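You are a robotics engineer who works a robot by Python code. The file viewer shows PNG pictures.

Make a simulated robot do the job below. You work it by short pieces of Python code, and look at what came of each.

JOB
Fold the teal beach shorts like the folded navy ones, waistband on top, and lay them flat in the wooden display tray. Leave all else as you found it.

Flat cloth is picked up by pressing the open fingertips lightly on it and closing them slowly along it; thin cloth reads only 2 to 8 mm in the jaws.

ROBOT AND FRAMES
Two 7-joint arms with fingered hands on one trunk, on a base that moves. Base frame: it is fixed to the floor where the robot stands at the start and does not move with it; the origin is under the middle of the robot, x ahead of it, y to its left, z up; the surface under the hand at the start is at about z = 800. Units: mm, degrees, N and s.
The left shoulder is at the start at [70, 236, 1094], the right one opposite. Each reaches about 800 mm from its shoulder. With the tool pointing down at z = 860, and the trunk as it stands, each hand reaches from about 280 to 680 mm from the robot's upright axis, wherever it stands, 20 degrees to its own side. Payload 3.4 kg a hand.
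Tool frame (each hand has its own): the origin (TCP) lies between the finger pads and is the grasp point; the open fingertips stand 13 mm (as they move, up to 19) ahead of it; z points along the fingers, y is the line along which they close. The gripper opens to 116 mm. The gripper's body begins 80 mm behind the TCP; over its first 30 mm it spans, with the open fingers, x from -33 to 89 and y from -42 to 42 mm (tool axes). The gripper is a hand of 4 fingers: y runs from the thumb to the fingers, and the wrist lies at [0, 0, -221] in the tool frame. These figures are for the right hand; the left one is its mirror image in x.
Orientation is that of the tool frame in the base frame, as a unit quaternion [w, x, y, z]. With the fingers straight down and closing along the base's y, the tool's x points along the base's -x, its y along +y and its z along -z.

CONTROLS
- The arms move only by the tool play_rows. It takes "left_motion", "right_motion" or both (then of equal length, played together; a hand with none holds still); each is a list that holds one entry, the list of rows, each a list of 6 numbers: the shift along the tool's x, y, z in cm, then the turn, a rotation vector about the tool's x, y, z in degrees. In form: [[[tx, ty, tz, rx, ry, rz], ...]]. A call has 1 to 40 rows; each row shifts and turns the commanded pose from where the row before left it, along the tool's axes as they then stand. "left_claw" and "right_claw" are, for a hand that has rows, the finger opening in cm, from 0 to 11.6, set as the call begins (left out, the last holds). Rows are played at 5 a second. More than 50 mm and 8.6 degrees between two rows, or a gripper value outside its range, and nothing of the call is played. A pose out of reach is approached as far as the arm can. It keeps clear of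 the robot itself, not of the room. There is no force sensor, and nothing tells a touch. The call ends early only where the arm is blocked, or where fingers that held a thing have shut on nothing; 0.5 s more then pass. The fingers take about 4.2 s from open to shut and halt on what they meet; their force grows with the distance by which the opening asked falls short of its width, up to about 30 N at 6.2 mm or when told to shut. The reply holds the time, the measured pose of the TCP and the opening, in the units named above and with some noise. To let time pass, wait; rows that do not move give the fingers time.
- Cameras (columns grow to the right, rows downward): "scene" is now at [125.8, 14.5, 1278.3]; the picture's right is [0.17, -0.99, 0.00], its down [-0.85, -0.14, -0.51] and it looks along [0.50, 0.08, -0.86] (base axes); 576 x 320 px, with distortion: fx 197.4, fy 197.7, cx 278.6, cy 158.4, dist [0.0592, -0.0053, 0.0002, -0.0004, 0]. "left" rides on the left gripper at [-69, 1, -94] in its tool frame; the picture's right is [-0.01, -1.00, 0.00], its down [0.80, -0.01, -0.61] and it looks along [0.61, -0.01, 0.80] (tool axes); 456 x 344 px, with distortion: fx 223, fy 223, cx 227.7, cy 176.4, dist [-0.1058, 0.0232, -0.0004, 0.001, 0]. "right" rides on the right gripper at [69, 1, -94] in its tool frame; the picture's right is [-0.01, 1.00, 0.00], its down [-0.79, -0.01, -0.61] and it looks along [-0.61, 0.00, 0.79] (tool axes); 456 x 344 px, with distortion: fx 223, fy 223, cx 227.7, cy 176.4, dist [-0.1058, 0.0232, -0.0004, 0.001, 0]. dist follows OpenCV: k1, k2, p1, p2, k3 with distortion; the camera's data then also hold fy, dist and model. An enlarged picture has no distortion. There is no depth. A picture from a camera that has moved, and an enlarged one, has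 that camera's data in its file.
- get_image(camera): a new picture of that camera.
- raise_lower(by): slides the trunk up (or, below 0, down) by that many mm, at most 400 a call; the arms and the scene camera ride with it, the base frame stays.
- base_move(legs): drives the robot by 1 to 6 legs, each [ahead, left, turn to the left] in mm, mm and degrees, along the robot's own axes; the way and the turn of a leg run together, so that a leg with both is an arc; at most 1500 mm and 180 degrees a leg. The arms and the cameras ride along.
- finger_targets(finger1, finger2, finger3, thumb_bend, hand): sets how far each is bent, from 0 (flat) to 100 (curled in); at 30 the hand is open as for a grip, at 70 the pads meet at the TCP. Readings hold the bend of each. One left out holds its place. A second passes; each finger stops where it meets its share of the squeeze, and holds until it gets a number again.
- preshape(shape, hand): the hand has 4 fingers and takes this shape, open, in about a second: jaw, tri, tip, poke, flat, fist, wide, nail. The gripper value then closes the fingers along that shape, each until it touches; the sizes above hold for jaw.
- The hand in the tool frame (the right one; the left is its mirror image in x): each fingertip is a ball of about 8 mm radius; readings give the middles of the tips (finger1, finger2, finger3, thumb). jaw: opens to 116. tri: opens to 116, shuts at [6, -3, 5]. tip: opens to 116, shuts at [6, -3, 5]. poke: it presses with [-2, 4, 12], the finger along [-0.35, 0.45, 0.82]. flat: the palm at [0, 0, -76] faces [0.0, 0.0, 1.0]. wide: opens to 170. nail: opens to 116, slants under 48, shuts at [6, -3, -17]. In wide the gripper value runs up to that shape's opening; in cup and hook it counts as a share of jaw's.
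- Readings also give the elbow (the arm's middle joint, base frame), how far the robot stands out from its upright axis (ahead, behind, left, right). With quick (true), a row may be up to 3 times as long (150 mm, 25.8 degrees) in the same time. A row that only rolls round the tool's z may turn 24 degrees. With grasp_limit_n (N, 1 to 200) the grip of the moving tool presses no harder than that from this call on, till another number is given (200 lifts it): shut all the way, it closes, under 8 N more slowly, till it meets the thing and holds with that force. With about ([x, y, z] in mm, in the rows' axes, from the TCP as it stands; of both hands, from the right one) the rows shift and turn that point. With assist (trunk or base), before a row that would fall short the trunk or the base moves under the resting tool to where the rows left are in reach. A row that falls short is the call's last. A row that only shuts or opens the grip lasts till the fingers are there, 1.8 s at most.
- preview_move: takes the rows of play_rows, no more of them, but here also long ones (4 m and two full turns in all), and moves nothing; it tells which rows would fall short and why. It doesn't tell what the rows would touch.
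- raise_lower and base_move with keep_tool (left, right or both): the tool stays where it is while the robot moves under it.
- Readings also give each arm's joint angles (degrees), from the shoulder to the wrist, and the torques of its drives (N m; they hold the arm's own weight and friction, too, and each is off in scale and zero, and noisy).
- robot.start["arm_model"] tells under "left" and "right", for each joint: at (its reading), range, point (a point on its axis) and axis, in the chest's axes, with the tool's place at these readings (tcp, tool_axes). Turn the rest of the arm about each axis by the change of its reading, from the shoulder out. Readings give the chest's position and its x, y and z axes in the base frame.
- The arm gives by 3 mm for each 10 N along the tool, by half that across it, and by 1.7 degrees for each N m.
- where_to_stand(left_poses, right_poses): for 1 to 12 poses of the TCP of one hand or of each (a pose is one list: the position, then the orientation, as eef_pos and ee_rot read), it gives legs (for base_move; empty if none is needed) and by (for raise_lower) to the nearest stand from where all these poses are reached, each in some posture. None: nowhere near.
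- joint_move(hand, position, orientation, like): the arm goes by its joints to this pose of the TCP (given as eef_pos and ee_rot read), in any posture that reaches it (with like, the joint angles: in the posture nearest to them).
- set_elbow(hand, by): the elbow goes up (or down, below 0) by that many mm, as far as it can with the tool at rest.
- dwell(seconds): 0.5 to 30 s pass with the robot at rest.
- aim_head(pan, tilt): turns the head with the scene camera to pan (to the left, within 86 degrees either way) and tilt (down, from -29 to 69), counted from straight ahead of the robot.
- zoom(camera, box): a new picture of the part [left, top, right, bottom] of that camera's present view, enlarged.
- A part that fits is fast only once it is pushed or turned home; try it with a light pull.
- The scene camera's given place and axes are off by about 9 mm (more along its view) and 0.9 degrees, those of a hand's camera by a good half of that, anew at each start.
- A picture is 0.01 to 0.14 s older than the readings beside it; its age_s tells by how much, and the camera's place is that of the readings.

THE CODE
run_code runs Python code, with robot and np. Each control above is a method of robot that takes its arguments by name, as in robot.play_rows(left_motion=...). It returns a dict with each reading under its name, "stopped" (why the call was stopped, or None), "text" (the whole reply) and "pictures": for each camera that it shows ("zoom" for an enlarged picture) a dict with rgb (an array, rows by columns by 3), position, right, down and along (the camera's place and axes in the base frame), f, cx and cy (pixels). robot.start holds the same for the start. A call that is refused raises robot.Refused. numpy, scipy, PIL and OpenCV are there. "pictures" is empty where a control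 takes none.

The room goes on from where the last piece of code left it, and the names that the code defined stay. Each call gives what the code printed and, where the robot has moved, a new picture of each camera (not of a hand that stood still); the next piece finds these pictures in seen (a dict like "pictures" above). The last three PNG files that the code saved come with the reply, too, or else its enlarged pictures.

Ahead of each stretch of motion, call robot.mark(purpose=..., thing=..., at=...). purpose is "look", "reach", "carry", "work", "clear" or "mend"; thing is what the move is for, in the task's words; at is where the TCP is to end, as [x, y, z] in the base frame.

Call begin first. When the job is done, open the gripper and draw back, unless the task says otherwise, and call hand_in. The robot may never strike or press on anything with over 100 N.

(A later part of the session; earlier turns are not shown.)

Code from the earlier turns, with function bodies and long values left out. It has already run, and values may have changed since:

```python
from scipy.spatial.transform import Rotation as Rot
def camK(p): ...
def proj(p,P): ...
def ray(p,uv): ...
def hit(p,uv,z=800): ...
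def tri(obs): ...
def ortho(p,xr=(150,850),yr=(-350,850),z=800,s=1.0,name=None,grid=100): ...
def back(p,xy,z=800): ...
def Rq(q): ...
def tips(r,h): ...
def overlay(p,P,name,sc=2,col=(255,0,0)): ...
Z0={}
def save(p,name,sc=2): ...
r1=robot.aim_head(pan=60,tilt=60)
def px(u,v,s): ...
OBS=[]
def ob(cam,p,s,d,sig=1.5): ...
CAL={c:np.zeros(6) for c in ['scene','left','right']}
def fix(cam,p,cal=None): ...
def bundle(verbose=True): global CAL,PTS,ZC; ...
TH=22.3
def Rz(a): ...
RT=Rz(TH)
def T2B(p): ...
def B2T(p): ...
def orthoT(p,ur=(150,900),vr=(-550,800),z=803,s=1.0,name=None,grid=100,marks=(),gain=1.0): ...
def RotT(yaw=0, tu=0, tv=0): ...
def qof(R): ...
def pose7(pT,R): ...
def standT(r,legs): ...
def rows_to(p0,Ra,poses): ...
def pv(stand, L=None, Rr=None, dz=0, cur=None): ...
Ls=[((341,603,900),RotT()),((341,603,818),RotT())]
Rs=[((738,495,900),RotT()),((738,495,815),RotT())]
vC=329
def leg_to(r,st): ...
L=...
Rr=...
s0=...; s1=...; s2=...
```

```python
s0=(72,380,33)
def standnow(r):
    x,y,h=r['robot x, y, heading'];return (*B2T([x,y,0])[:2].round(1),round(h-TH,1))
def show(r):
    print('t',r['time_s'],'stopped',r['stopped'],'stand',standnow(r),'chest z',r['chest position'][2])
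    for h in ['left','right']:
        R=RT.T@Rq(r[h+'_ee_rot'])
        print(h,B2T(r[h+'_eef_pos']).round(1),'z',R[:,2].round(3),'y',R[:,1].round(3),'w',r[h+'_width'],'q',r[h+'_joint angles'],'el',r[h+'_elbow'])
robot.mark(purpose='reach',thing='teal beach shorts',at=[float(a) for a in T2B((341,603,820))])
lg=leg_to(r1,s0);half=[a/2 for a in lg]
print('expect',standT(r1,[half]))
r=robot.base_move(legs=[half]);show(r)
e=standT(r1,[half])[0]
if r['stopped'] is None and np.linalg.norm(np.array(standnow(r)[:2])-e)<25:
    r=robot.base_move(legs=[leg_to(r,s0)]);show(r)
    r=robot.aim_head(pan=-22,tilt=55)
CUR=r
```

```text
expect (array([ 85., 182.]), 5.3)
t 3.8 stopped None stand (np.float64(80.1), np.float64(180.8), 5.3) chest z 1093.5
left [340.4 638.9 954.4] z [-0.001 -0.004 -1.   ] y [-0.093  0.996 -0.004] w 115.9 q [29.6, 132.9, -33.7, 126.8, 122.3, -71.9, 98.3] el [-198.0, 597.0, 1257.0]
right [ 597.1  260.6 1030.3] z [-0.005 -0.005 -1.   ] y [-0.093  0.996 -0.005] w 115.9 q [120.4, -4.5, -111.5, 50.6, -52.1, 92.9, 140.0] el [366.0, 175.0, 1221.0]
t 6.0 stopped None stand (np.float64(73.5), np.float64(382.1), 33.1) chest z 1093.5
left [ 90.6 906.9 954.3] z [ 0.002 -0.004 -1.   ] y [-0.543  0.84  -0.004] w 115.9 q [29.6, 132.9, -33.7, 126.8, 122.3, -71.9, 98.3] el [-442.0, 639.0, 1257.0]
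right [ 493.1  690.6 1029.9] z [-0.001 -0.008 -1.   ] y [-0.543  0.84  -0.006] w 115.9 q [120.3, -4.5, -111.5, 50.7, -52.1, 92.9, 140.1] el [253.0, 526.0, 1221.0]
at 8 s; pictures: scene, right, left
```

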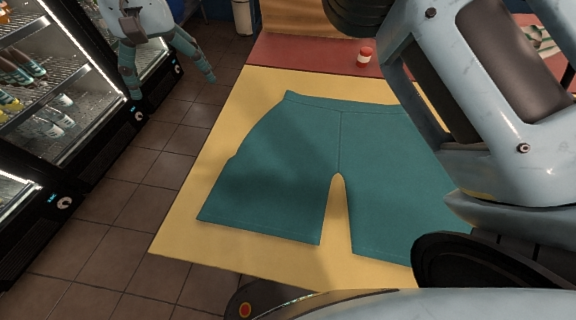

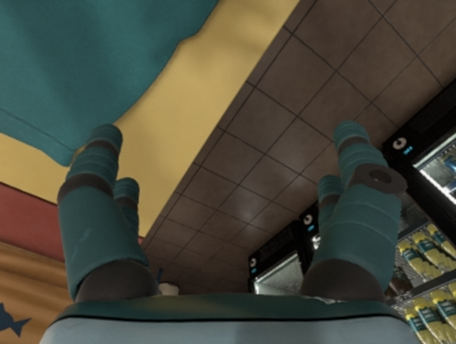

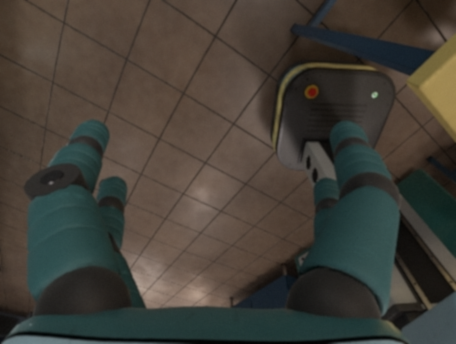

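```python
S2=dict(seen)
Z2={}
for nm,(cam,box) in {'teal':('scene',[180,75,400,275]),'rw':('right',[0,0,230,190])}.items():
    Z2[nm]=robot.zoom(camera=cam,box=box)['pictures']['zoom']
save(Z2['teal'],'a.png',3);save(Z2['rw'],'b.png',2)
orthoT([fix('scene',S2['scene']),fix('scene',Z2['teal'])],ur=(180,930),vr=(0,800),s=1.3,name='c.png');
```

```text
at 8 s; pictures: a.png, b.png, c.png
```

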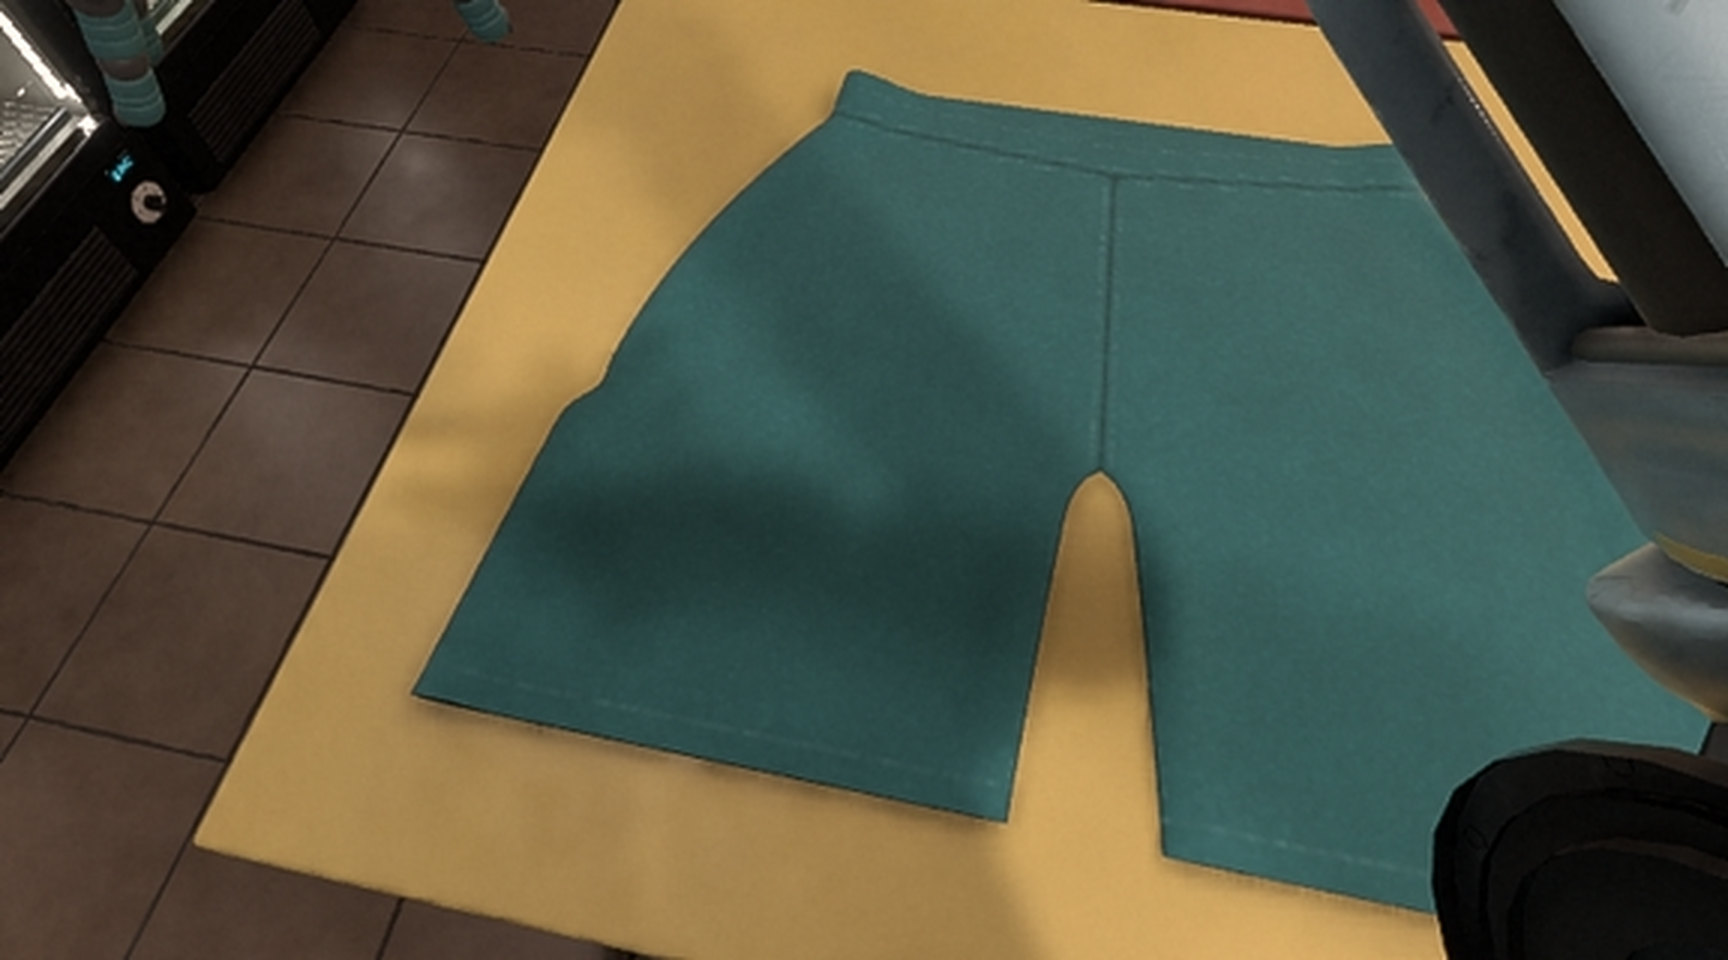

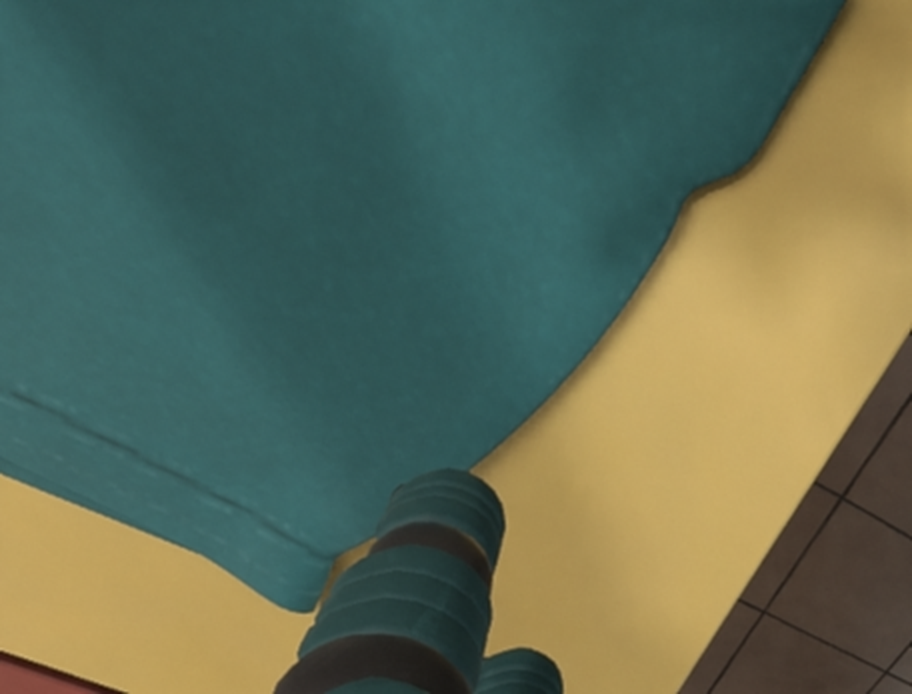

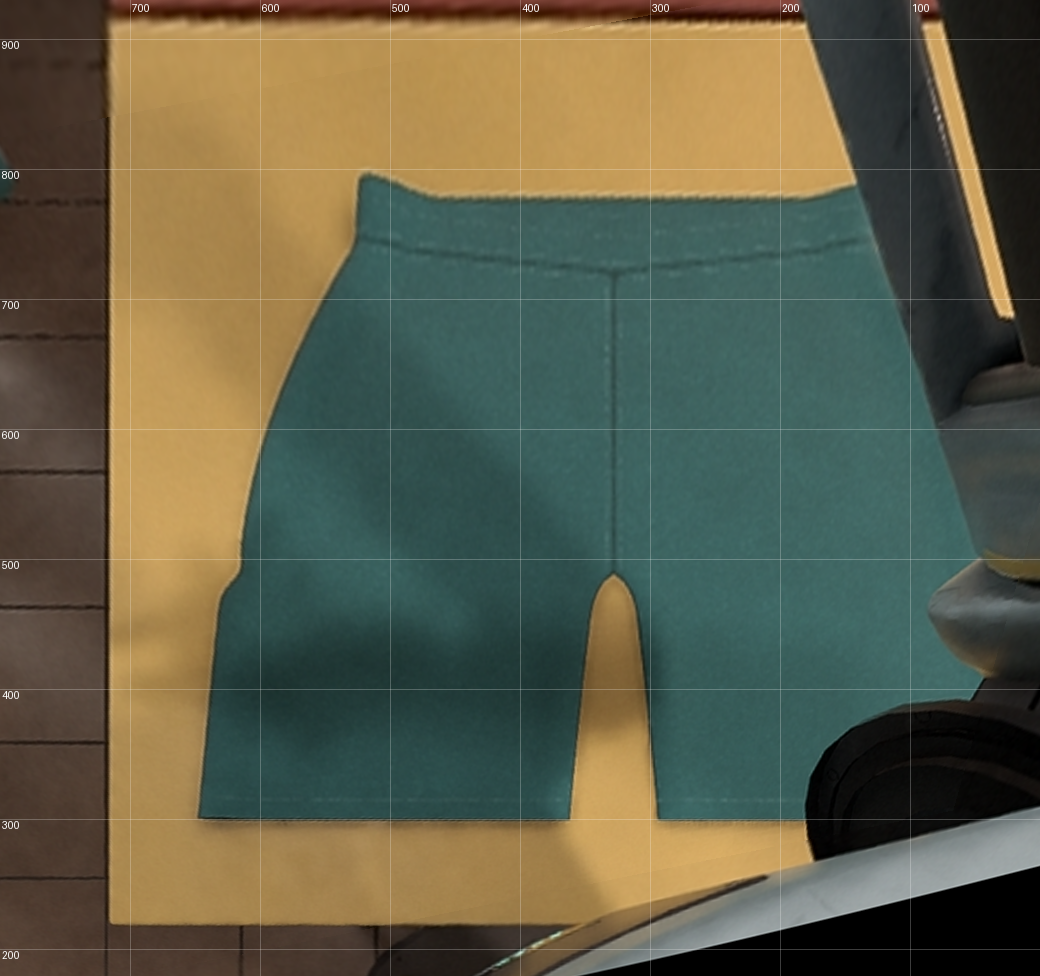

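```python
ob('scene',Z2['teal'],3,dict(crotch=(1101,470),hemRi=(1164,855),hemLi=(1007,822),hemLo=(412,693),wL=(850,70),wLb=(833,116),wC=(1115,177),notchL=(603,380)))
ob('right',Z2['rw'],2,dict(wL=(312,611),wLb=(333,557),notchL=(688,196)))
OBS[:]=[o for o in OBS if not(isinstance(o[2],str) and o[2]=='wL' and o[1] is Z0['teal'])]
bundle(False);print(ZC,{c:CAL[c].round(2) for c in CAL})
for n in ['wL','wLb','wR','hemLo','notchL','wC','crotch','trFL','tfFL']: print(n,B2T(PTS[n]).round(1))
from scipy.spatial.transform import Slerp
from scipy.interpolate import PchipInterpolator
CMD={}
def sync(r,hands=('left','right')):
    for h in hands: CMD[h]=(np.array(r[h+'_eef_pos'],float),Rq(r[h+'_ee_rot']))
def path(h,wps,n,ease=True,ts=None):
    # wps: [(pT,R)] ; returns n poses (base frame) on a smooth curve from the commanded pose
    P=np.array([CMD[h][0]]+[T2B(w[0]) for w in wps]);Rs=Rot.from_matrix([CMD[h][1]]+[w[1] for w in wps])
    if ts is None:
        d=np.linalg.norm(np.diff(P,axis=0),axis=1)+3*np.degrees((Rs[:-1].inv()*Rs[1:]).magnitude())+1e-3
        t=np.r_[0,np.cumsum(d)]/d.sum()
    else: t=np.r_[0,ts]
    t[-1]=1
    s=np.arange(1,n+1)/n
    if ease: s=0.5*s+0.5*(3*s**2-2*s**3)
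    s=np.clip(s,0,1)
    return list(zip(PchipInterpolator(t,P)(s),Slerp(t,Rs)(s).as_matrix()))
def play(L=None,Rr=None,lc=None,rc=None,dry=False,quiet=False,**kw):
    global CUR
    a={}
    for h,ps,c in (('left',L,lc),('right',Rr,rc)):
        if ps:
            a[h+'_motion']=[rows_to(*CMD[h],ps)]
            if c is not None and not dry: a[h+'_claw']=c
    if dry:
        t=robot.preview_move(**a)['text'];t=' | '.join(l for l in t.split('\n') if 'fingertips' not in l);print(t);return 'every row' in t and 'short' not in t
    r=robot.play_rows(**a,**kw);CUR=r
    for h,ps in (('left',L),('right',Rr)):
        if ps: CMD[h]=ps[-1]
    if not quiet: show(r)
    if r['stopped']: print(r['text'][:500])
    return r
sync(CUR)
Lp=path('left',[((300,660,930),RotT(6)),((341,604,875),RotT())],16)
Rp=path('right',[((715,520,935),RotT(5)),((745,493,875),RotT())],16)
if play(Lp,Rp,dry=True):
    robot.mark(purpose='reach',thing='teal beach shorts',at=[float(a) for a in T2B((341,604,820))])
    r=play(Lp,Rp,4.8,4.8);print(r['left_fingertips'],r['right_fingertips'],r['left_bend'])
```

```text
scene [280.7 364.7 949.9] [-5.2  2.1]
scene trFR [-0.3  2.5]
scene tfFR [ 0.3 -2.8]
scene trNL [ 6.7 -1.3]
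scene tfFL [-6.4 -0.8]
right tfFL [-5.1  0.3]
scene wL [-0.3  1.7]
803.2961404505877 {'scene': array([ 1.14, -0.74, 22.42, -1.89, -0.89, -0.11]), 'left': array([ 4.44,  0.18, -1.55, -0.56,  0.04, -0.04]), 'right': array([-1.49, -1.03, -8.44, -0.87,  0.25,  0.58])}
wL [779.4 520.4 810.7]
wLb [736.5 524.3 808.8]
wR [780.6 130.3 805.2]
hemLo [301.2 647.4 803.3]
notchL [493.1 613.8 803.5]
wC [717.6 327.9 803.6]
crotch [488.6 327.6 803.4]
trFL [594.3 -88.3 834. ]
tfFL [590.3 -98.6 798. ]
every row is in reach
t 13.7 stopped None stand (np.float64(73.6), np.float64(382.1), 33.0) chest z 1092.7
left [341.9 603.2 875.2] z [ 0.002 -0.    -1.   ] y [-0.005  1.    -0.   ] w 48.0 q [93.6, 29.4, -92.3, 120.9, 92.1, -87.8, 148.9] el [-177.0, 841.0, 1107.0]
right [745.2 492.5 875.5] z [-0.001  0.004 -1.   ] y [-0.003  1.     0.004] w 48.0 q [103.9, 24.5, -123.7, 46.3, -61.1, 79.4, 138.0] el [377.0, 459.0, 1140.0]
[[-19.0, 32.1, 3.2], [18.8, 32.3, 4.2], [19.0, -32.1, 4.1], [-19.6, -31.5, 4.5]] [[18.9, 31.7, 5.4], [-18.4, 32.1, 5.0], [-18.7, -32.0, 4.7], [18.8, -32.1, 4.2]] [53.0, 53.0, 53.0, 54.0]
at 14 s; pictures: scene, right, left
```

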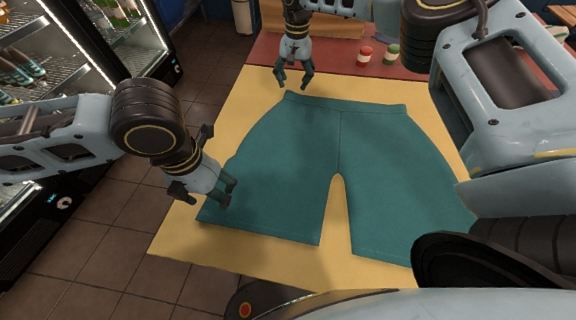

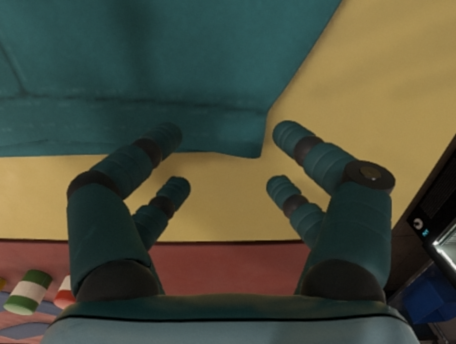

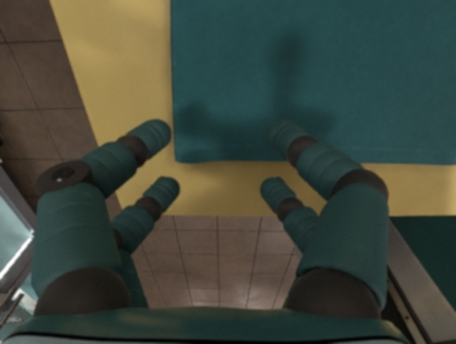

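```python
S3=dict(seen);r3=CUR
Z3={'r':robot.zoom(camera='right',box=[130,60,330,220])['pictures']['zoom'],'l':robot.zoom(camera='left',box=[120,70,320,230])['pictures']['zoom']}
overlay(fix('right',Z3['r']),np.r_[tips(CUR,'right'),[PTS['wL'],PTS['wLb']]],'a.png')
overlay(fix('left',Z3['l']),np.r_[tips(CUR,'left'),[PTS['hemLo']]],'b.png')
overlay(fix('right',S3['right']),[PTS['wC']],'c.png')
```

```text
at 14 s; pictures: a.png, b.png, c.png
```

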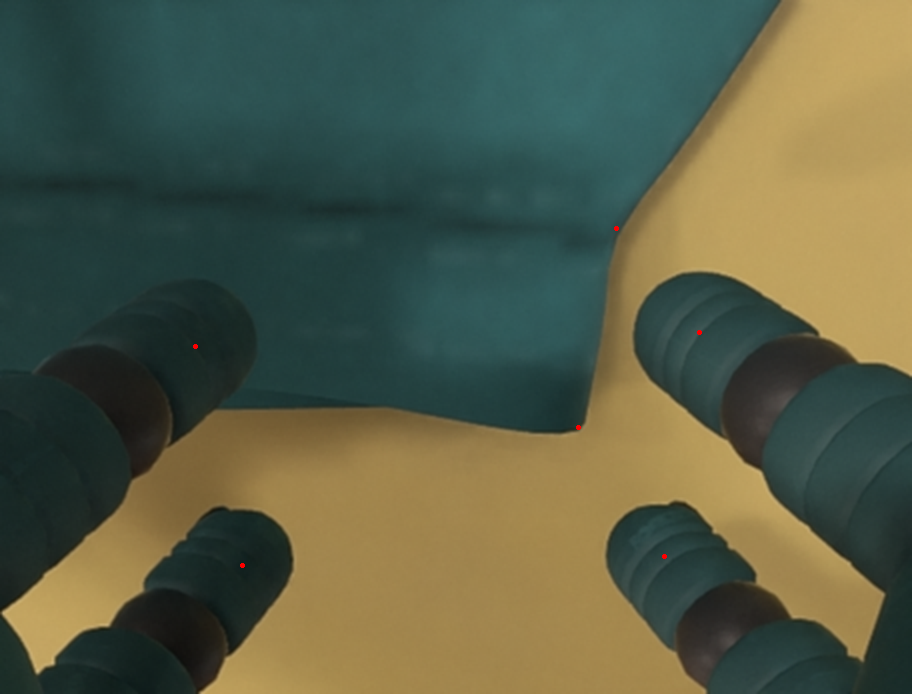

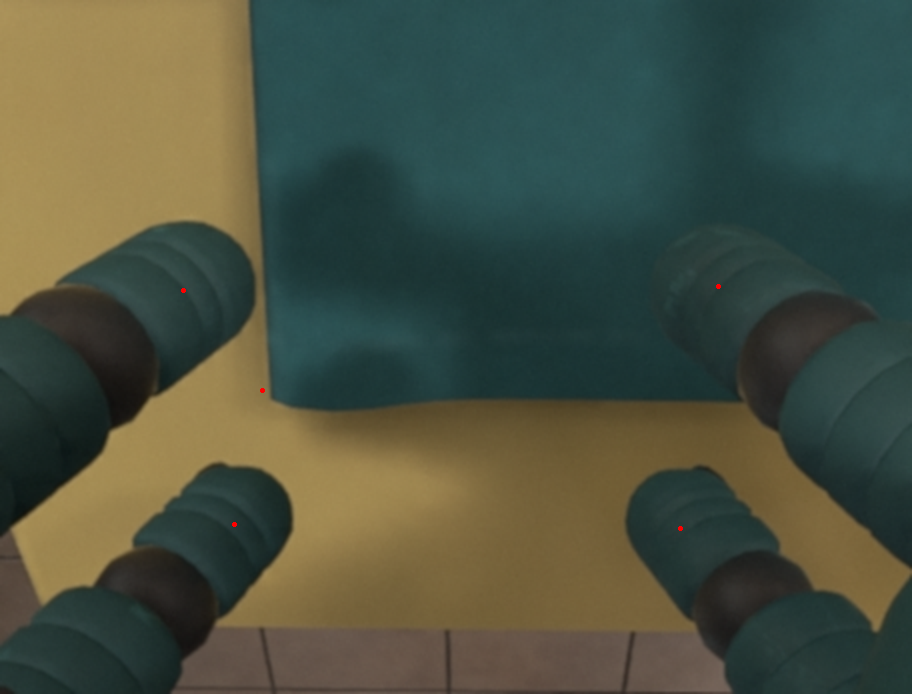

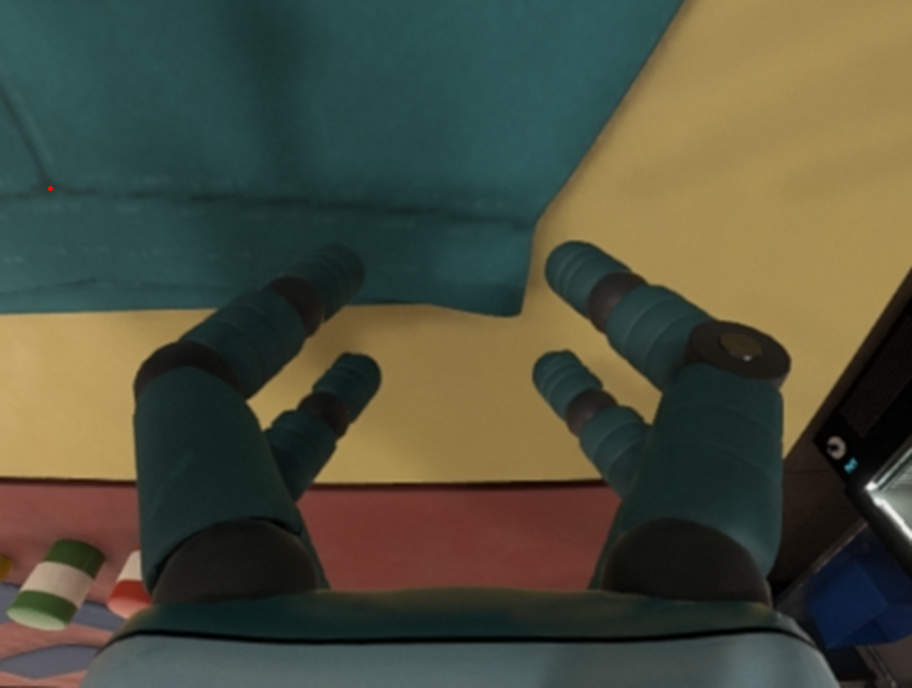

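```python
Lp=path('left',[((342,616,845),RotT()),((342,618,813),RotT())],9)
Rp=path('right',[((746,500,845),RotT()),((746,501,813),RotT())],9)
if play(Lp,Rp,dry=True):
    t0=CUR
    r=play(Lp,Rp)
    for h in ['left','right']: print(t0[h+'_joint torques'],r[h+'_joint torques'],r[h+'_bend'],B2T(tips(r,h)).round(1))
```

```text
every row is in reach
t 16.0 stopped None stand (np.float64(73.6), np.float64(382.1), 33.0) chest z 1092.9
left [342.6 616.9 814.8] z [ 0.001 -0.004 -1.   ] y [ 0.003  1.    -0.004] w 48.2 q [87.3, 31.1, -97.9, 119.4, 83.3, -82.7, 145.8] el [-186.0, 843.0, 1077.0]
right [745.5 500.5 815.1] z [-0.001  0.004 -1.   ] y [-0.003  1.     0.004] w 48.2 q [96.0, 21.1, -123.5, 40.5, -61.6, 74.5, 136.6] el [369.0, 476.0, 1105.0]
[10.05, 0.38, 6.07, 0.19, 0.0, -0.05, -0.04] [8.02, 0.21, 4.26, 0.24, -0.12, -0.12, -0.01] [53.0, 53.0, 53.0, 53.0] [[361.7 649.  811.5]
 [323.9 649.3 810.4]
 [323.5 584.9 810.8]
 [361.7 584.  810.7]]
[15.42, -0.74, 4.52, -2.6, 0.04, 0.13, -0.1] [12.94, -1.24, 3.47, -2.41, 0.13, 0.07, -0.13] [54.0, 54.0, 54.0, 53.0] [[726.4 532.1 809.9]
 [763.7 532.6 810.2]
 [764.3 468.5 810.2]
 [726.8 468.3 810.8]]
at 16 s; pictures: scene, right, left
```

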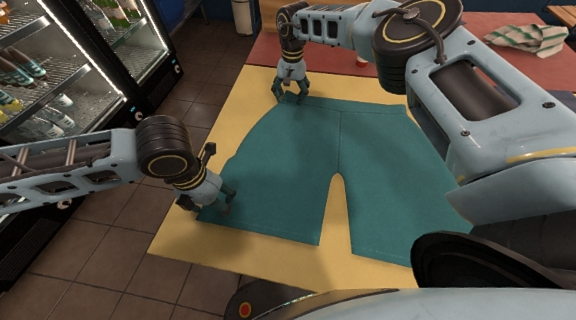

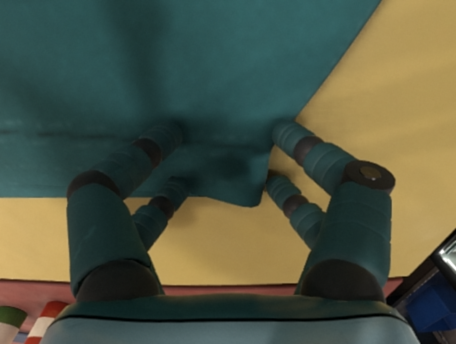

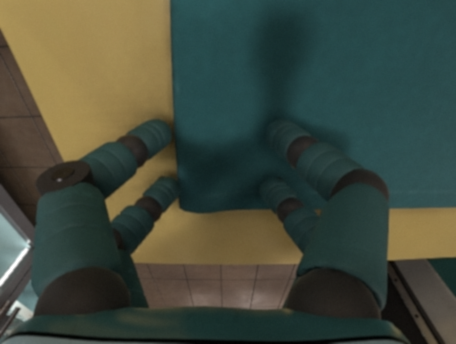

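```python
Lp=path('left',[((342,598,813),RotT())],8,ease=False);Rp=path('right',[((746,481,813),RotT())],8,ease=False)
Lp+=[Lp[-1]]*3;Rp+=[Rp[-1]]*3
r=play(Lp,Rp,0,0)
for h in ['left','right']: print(r[h+'_joint torques'],r[h+'_bend'],B2T(tips(r,h)).round(1))
def zooms(d,sc=2):
    out={}
    for i,(cam,box) in enumerate(d):
        p=robot.zoom(camera=cam,box=box)['pictures']['zoom'];save(p,'abc'[i]+'.png',sc);out[i]=p
    return out
zooms([('right',[130,60,330,220]),('left',[120,70,320,230]),('scene',[160,70,340,240])]);
```

```text
t 18.8 stopped None stand (np.float64(73.6), np.float64(382.1), 33.0) chest z 1094.2
left [342.7 596.7 815.1] z [ 0.003 -0.005 -1.   ] y [ 0.001  1.    -0.005] w 14.2 q [87.6, 27.5, -98.6, 119.1, 83.3, -82.3, 149.2] el [-168.9, 840.0, 1080.0]
right [744.6 481.2 816. ] z [-0.001  0.006 -1.   ] y [-0.003  1.     0.006] w 0.5 q [98.1, 26.0, -124.3, 47.6, -62.8, 72.7, 138.0] el [383.0, 456.0, 1114.0]
[8.24, -0.56, 3.48, 0.61, 0.09, -0.42, -0.04] [75.0, 74.0, 65.0, 61.0] [[361.7 595.1 812.8]
 [323.9 595.7 812.2]
 [323.5 579.  812.5]
 [361.3 578.5 812.3]]
[11.34, -0.12, 2.95, -2.23, -0.15, 0.04, -0.18] [70.0, 71.0, 67.0, 69.0] [[725.4 488.4 811.5]
 [762.9 486.4 811.5]
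 [763.8 469.6 810.4]
 [726.4 471.7 811. ]]
at 19 s; pictures: scene, right, left, a.png, b.png, c.png
```

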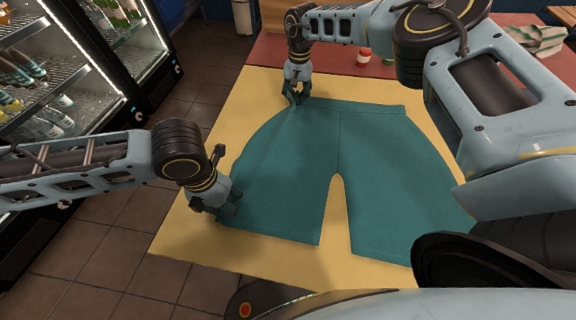

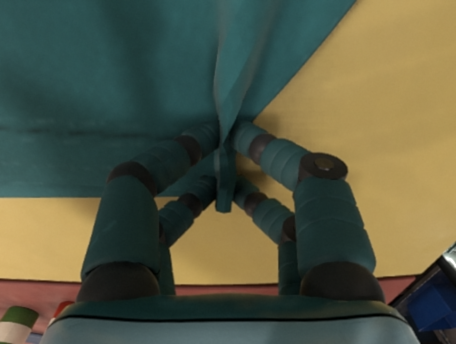

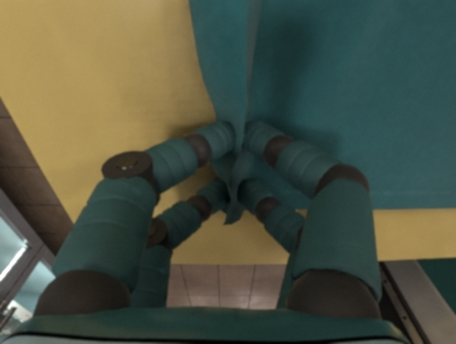

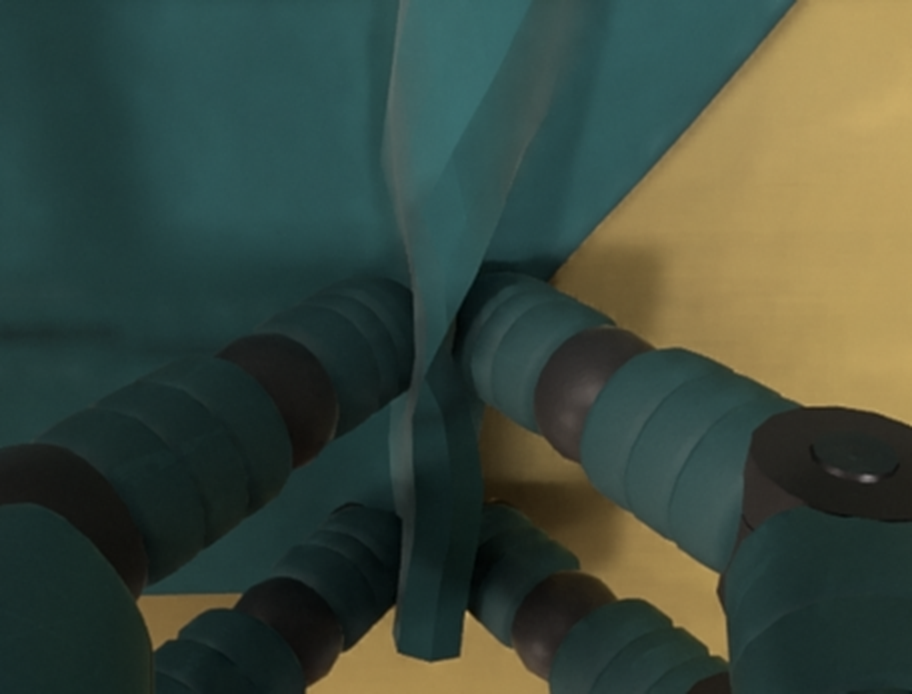

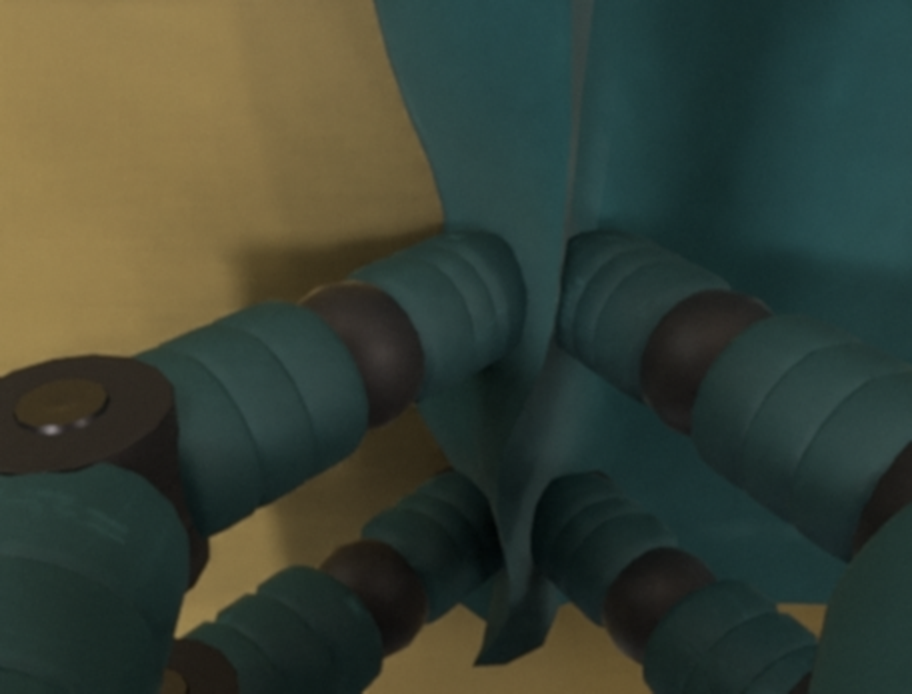

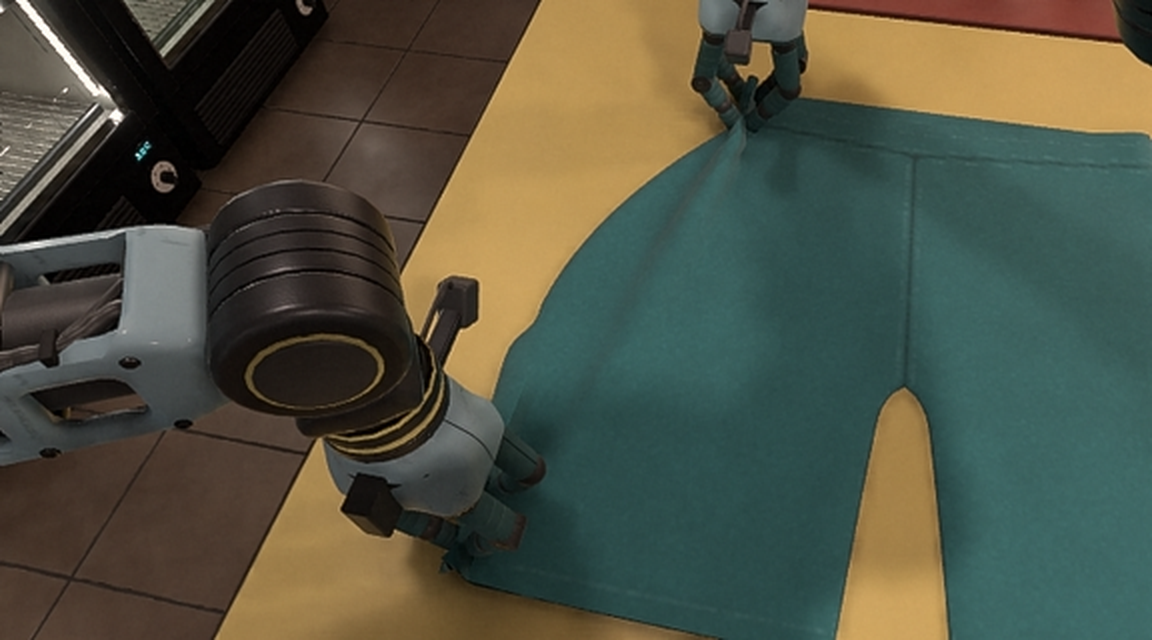

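```python
vC=328
robot.mark(purpose='work',thing='teal beach shorts',at=[float(a) for a in T2B((342,vC-228,835))])
Lp=path('left',[((343,vC+254,860),RotT(0,0,3)),((346,vC+210,935),RotT(0,0,10))],11)
Rp=path('right',[((744,vC+134,855),RotT(0,4,5)),((738,vC+93,908),RotT(0,12,15))],11)
if play(Lp,Rp,dry=True):
    r=play(Lp,Rp)
    for h in ['left','right']: print(r[h+'_bend'],B2T(tips(r,h)).round(1))
    zooms([('scene',[170,40,450,270])],3)
```

```text
every row is in reach
t 22.4 stopped None stand (np.float64(73.6), np.float64(382.1), 33.0) chest z 1093.2
left [346.  537.  935.4] z [ 0.     0.177 -0.984] y [-0.003  0.984  0.177] w 14.2 q [103.2, 9.4, -88.4, 113.5, 100.0, -97.9, 161.2] el [-92.0, 801.0, 1157.0]
right [737.3 419.9 908. ] z [ 0.205  0.257 -0.944] y [-0.028  0.966  0.257] w 0.5 q [120.3, 56.9, -126.8, 88.8, -76.2, 60.9, 148.9] el [422.0, 305.0, 1164.0]
[75.0, 74.0, 65.0, 61.0] [[365.  536.  932.8]
 [327.1 536.4 932.5]
 [326.1 522.5 929.4]
 [364.7 519.7 929.4]]
[70.0, 71.0, 67.0, 69.0] [[719.3 428.7 901.6]
 [756.7 426.  909.4]
 [757.5 409.5 903.7]
 [721.  412.7 897. ]]
at 22 s; pictures: scene, right, left, a.png
```

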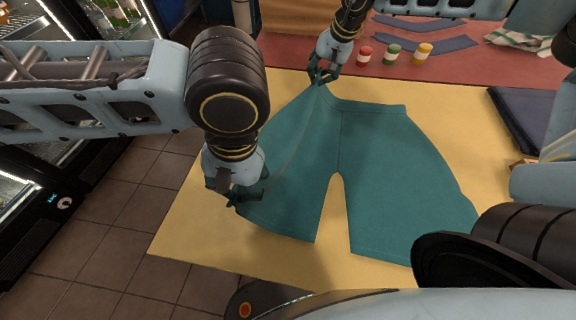

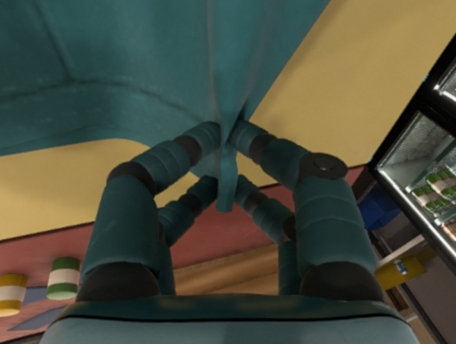

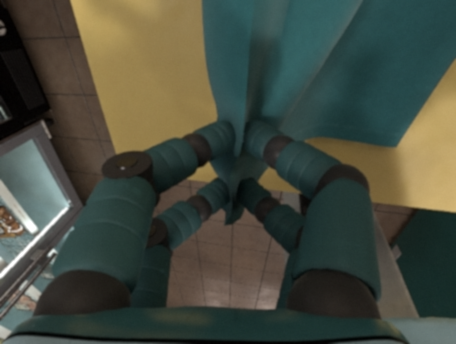

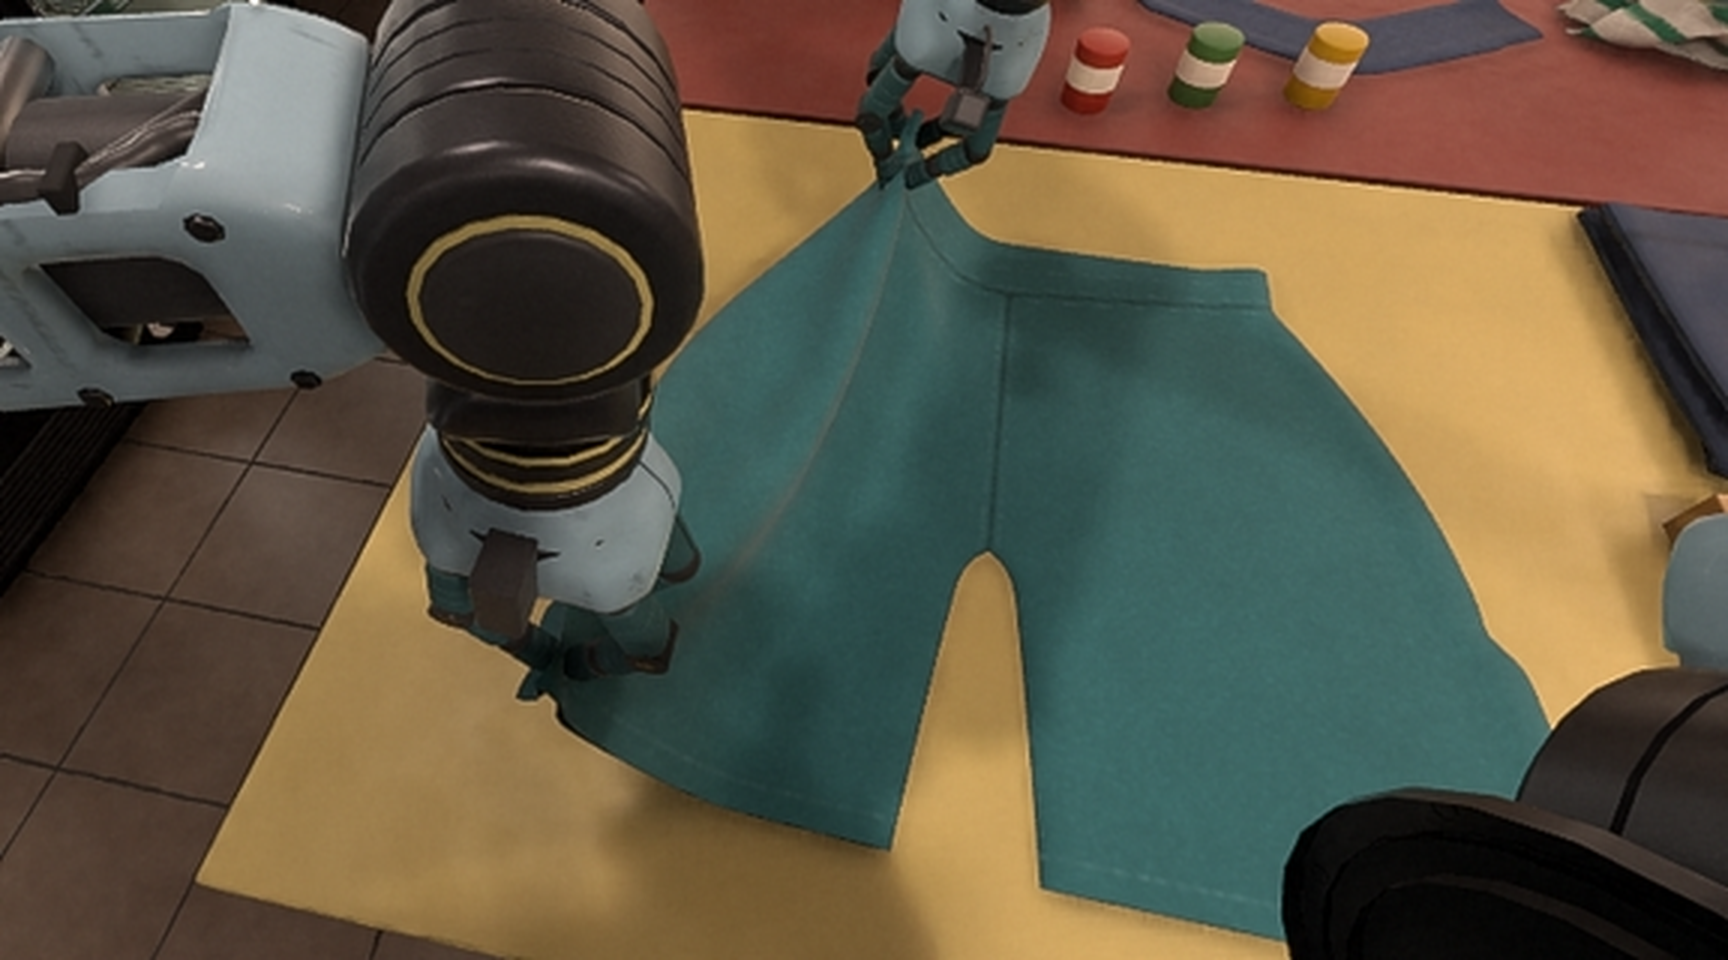

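```python
st=standnow(CUR)
r=robot.base_move(legs=[leg_to(CUR,(st[0],st[1]-183,st[2]))]);CUR=r;show(r);sync(r)
zooms([('scene',[120,40,420,280])],3);
```

```text
t 24.3 stopped None stand (np.float64(70.4), np.float64(198.4), 32.7) chest z 1093.2
left [345.9 353.5 935.1] z [ 0.001  0.179 -0.984] y [-0.001  0.984  0.179] w 14.2 q [103.2, 9.3, -88.4, 113.5, 100.0, -97.9, 161.3] el [-23.0, 632.0, 1157.0]
right [737.8 235.7 907.5] z [ 0.204  0.261 -0.943] y [-0.028  0.965  0.261] w 0.5 q [120.2, 57.2, -126.7, 88.8, -76.1, 60.7, 148.6] el [491.0, 135.0, 1163.0]
at 25 s; pictures: scene, right, left, a.png
```

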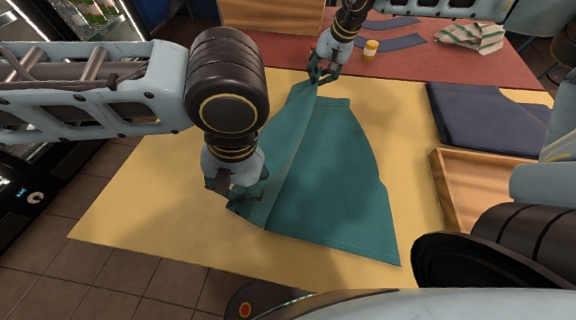

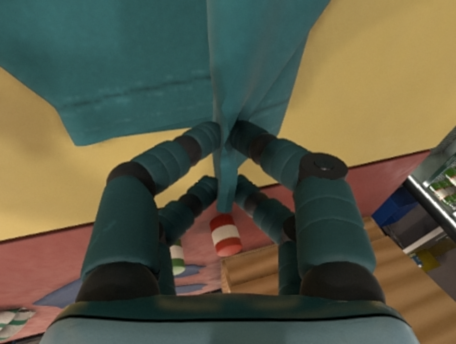

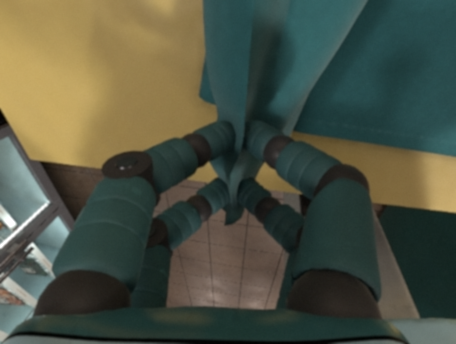

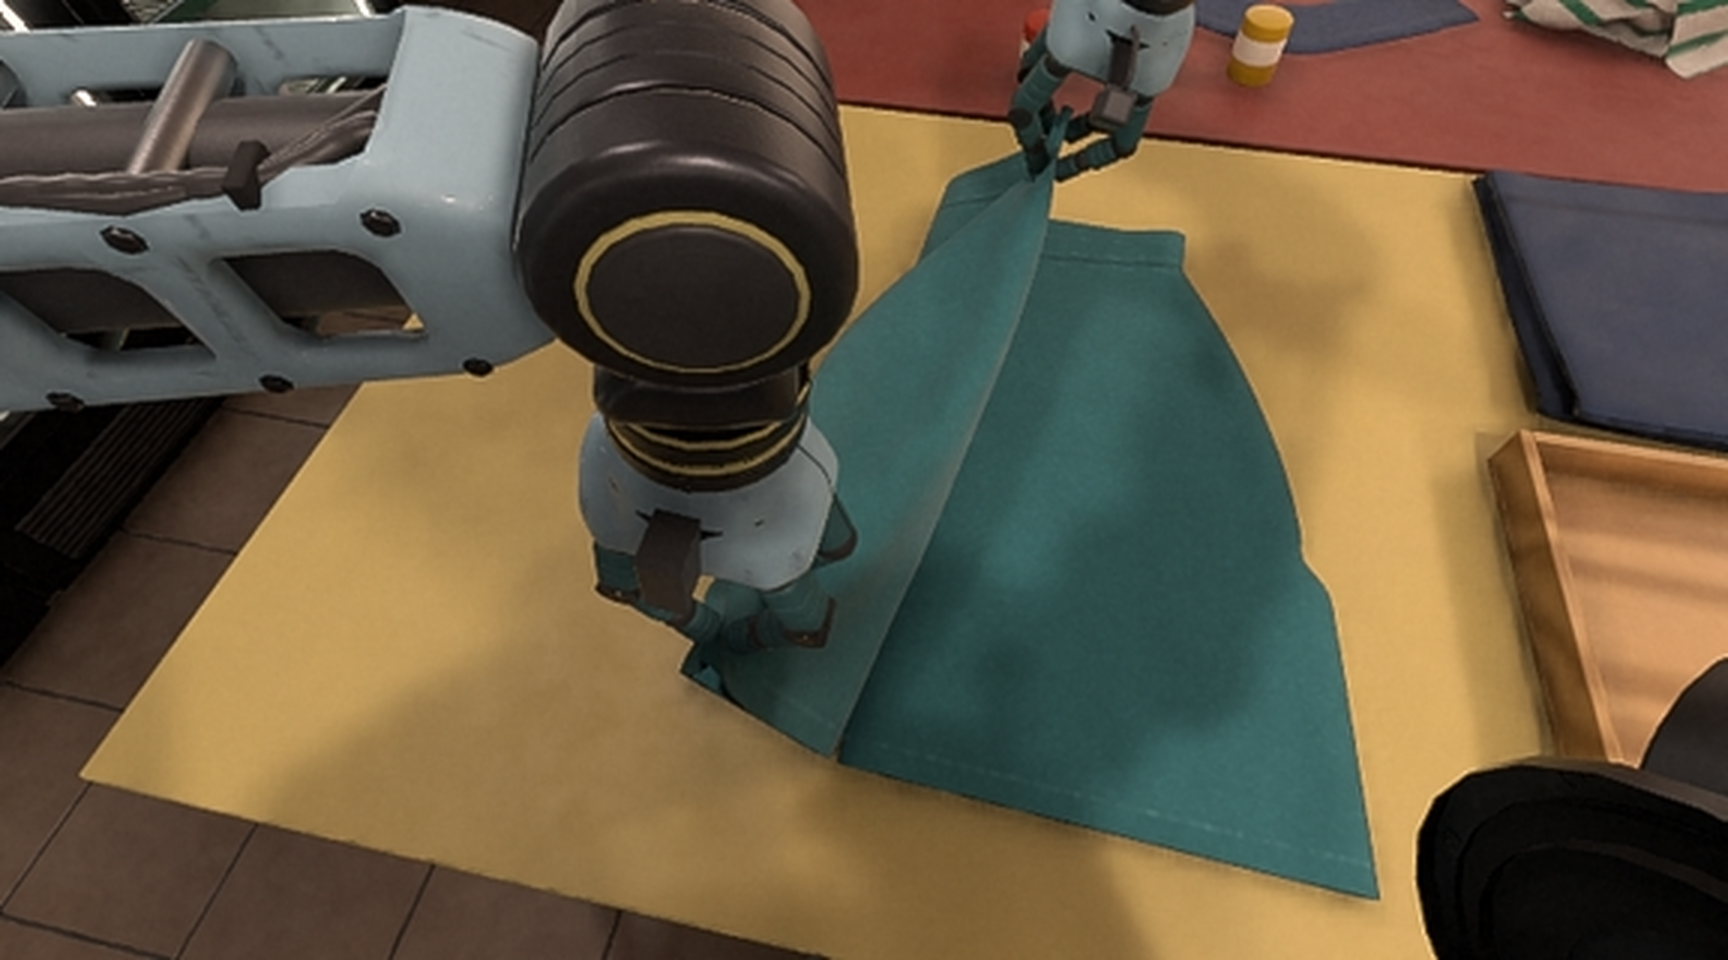

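```python
p=robot.get_image(camera='scene')['pictures']['scene']
orthoT([fix('scene',p)],ur=(180,930),vr=(-150,650),s=1.3,name='a.png');
orthoT([fix('left',seen['left'])],ur=(180,500),vr=(100,550),s=2.5,name='b.png');
L=[((346,353,935),RotT(0,0,10)),((350,340,1000),RotT(0,0,10)),((352,305,1028),RotT(0,0,12)),((350,240,1015),RotT(0,0,15)),((347,170,965),RotT(0,0,18)),((344,125,900),RotT(0,0,22)),((342,100,835),RotT(0,0,25)),((342,40,835),RotT(0,0,25))]
Rr=[((738,236,907),RotT(0,12,15))]*4+[((740,225,890),RotT(0,12,18)),((743,210,865),RotT(0,12,22)),((745,200,835),RotT(0,12,25)),((745,140,835),RotT(0,12,25))]
for s in [(70,0,33),(70,-20,33),(70,-40,33),(60,-20,33)]:
    print(s,pv([standnow(CUR)]+[s]*8,L[:1]+L,Rr[:1]+Rr))
```

```text
(70, 0, 33) left hand would fall short: row 9 (row 9: joint 2, 7 at its end (1 is at the shoulder); short by 10.0 mm and 0.0 degrees; no clear posture reaches the last pose from here; it does with the base -100.0 mm ahead and 0.0 to the left;
(70, -20, 33) every row is in reach
(70, -40, 33) every row is in reach
(60, -20, 33) every row is in reach
at 25 s; pictures: scene, a.png, b.png
```

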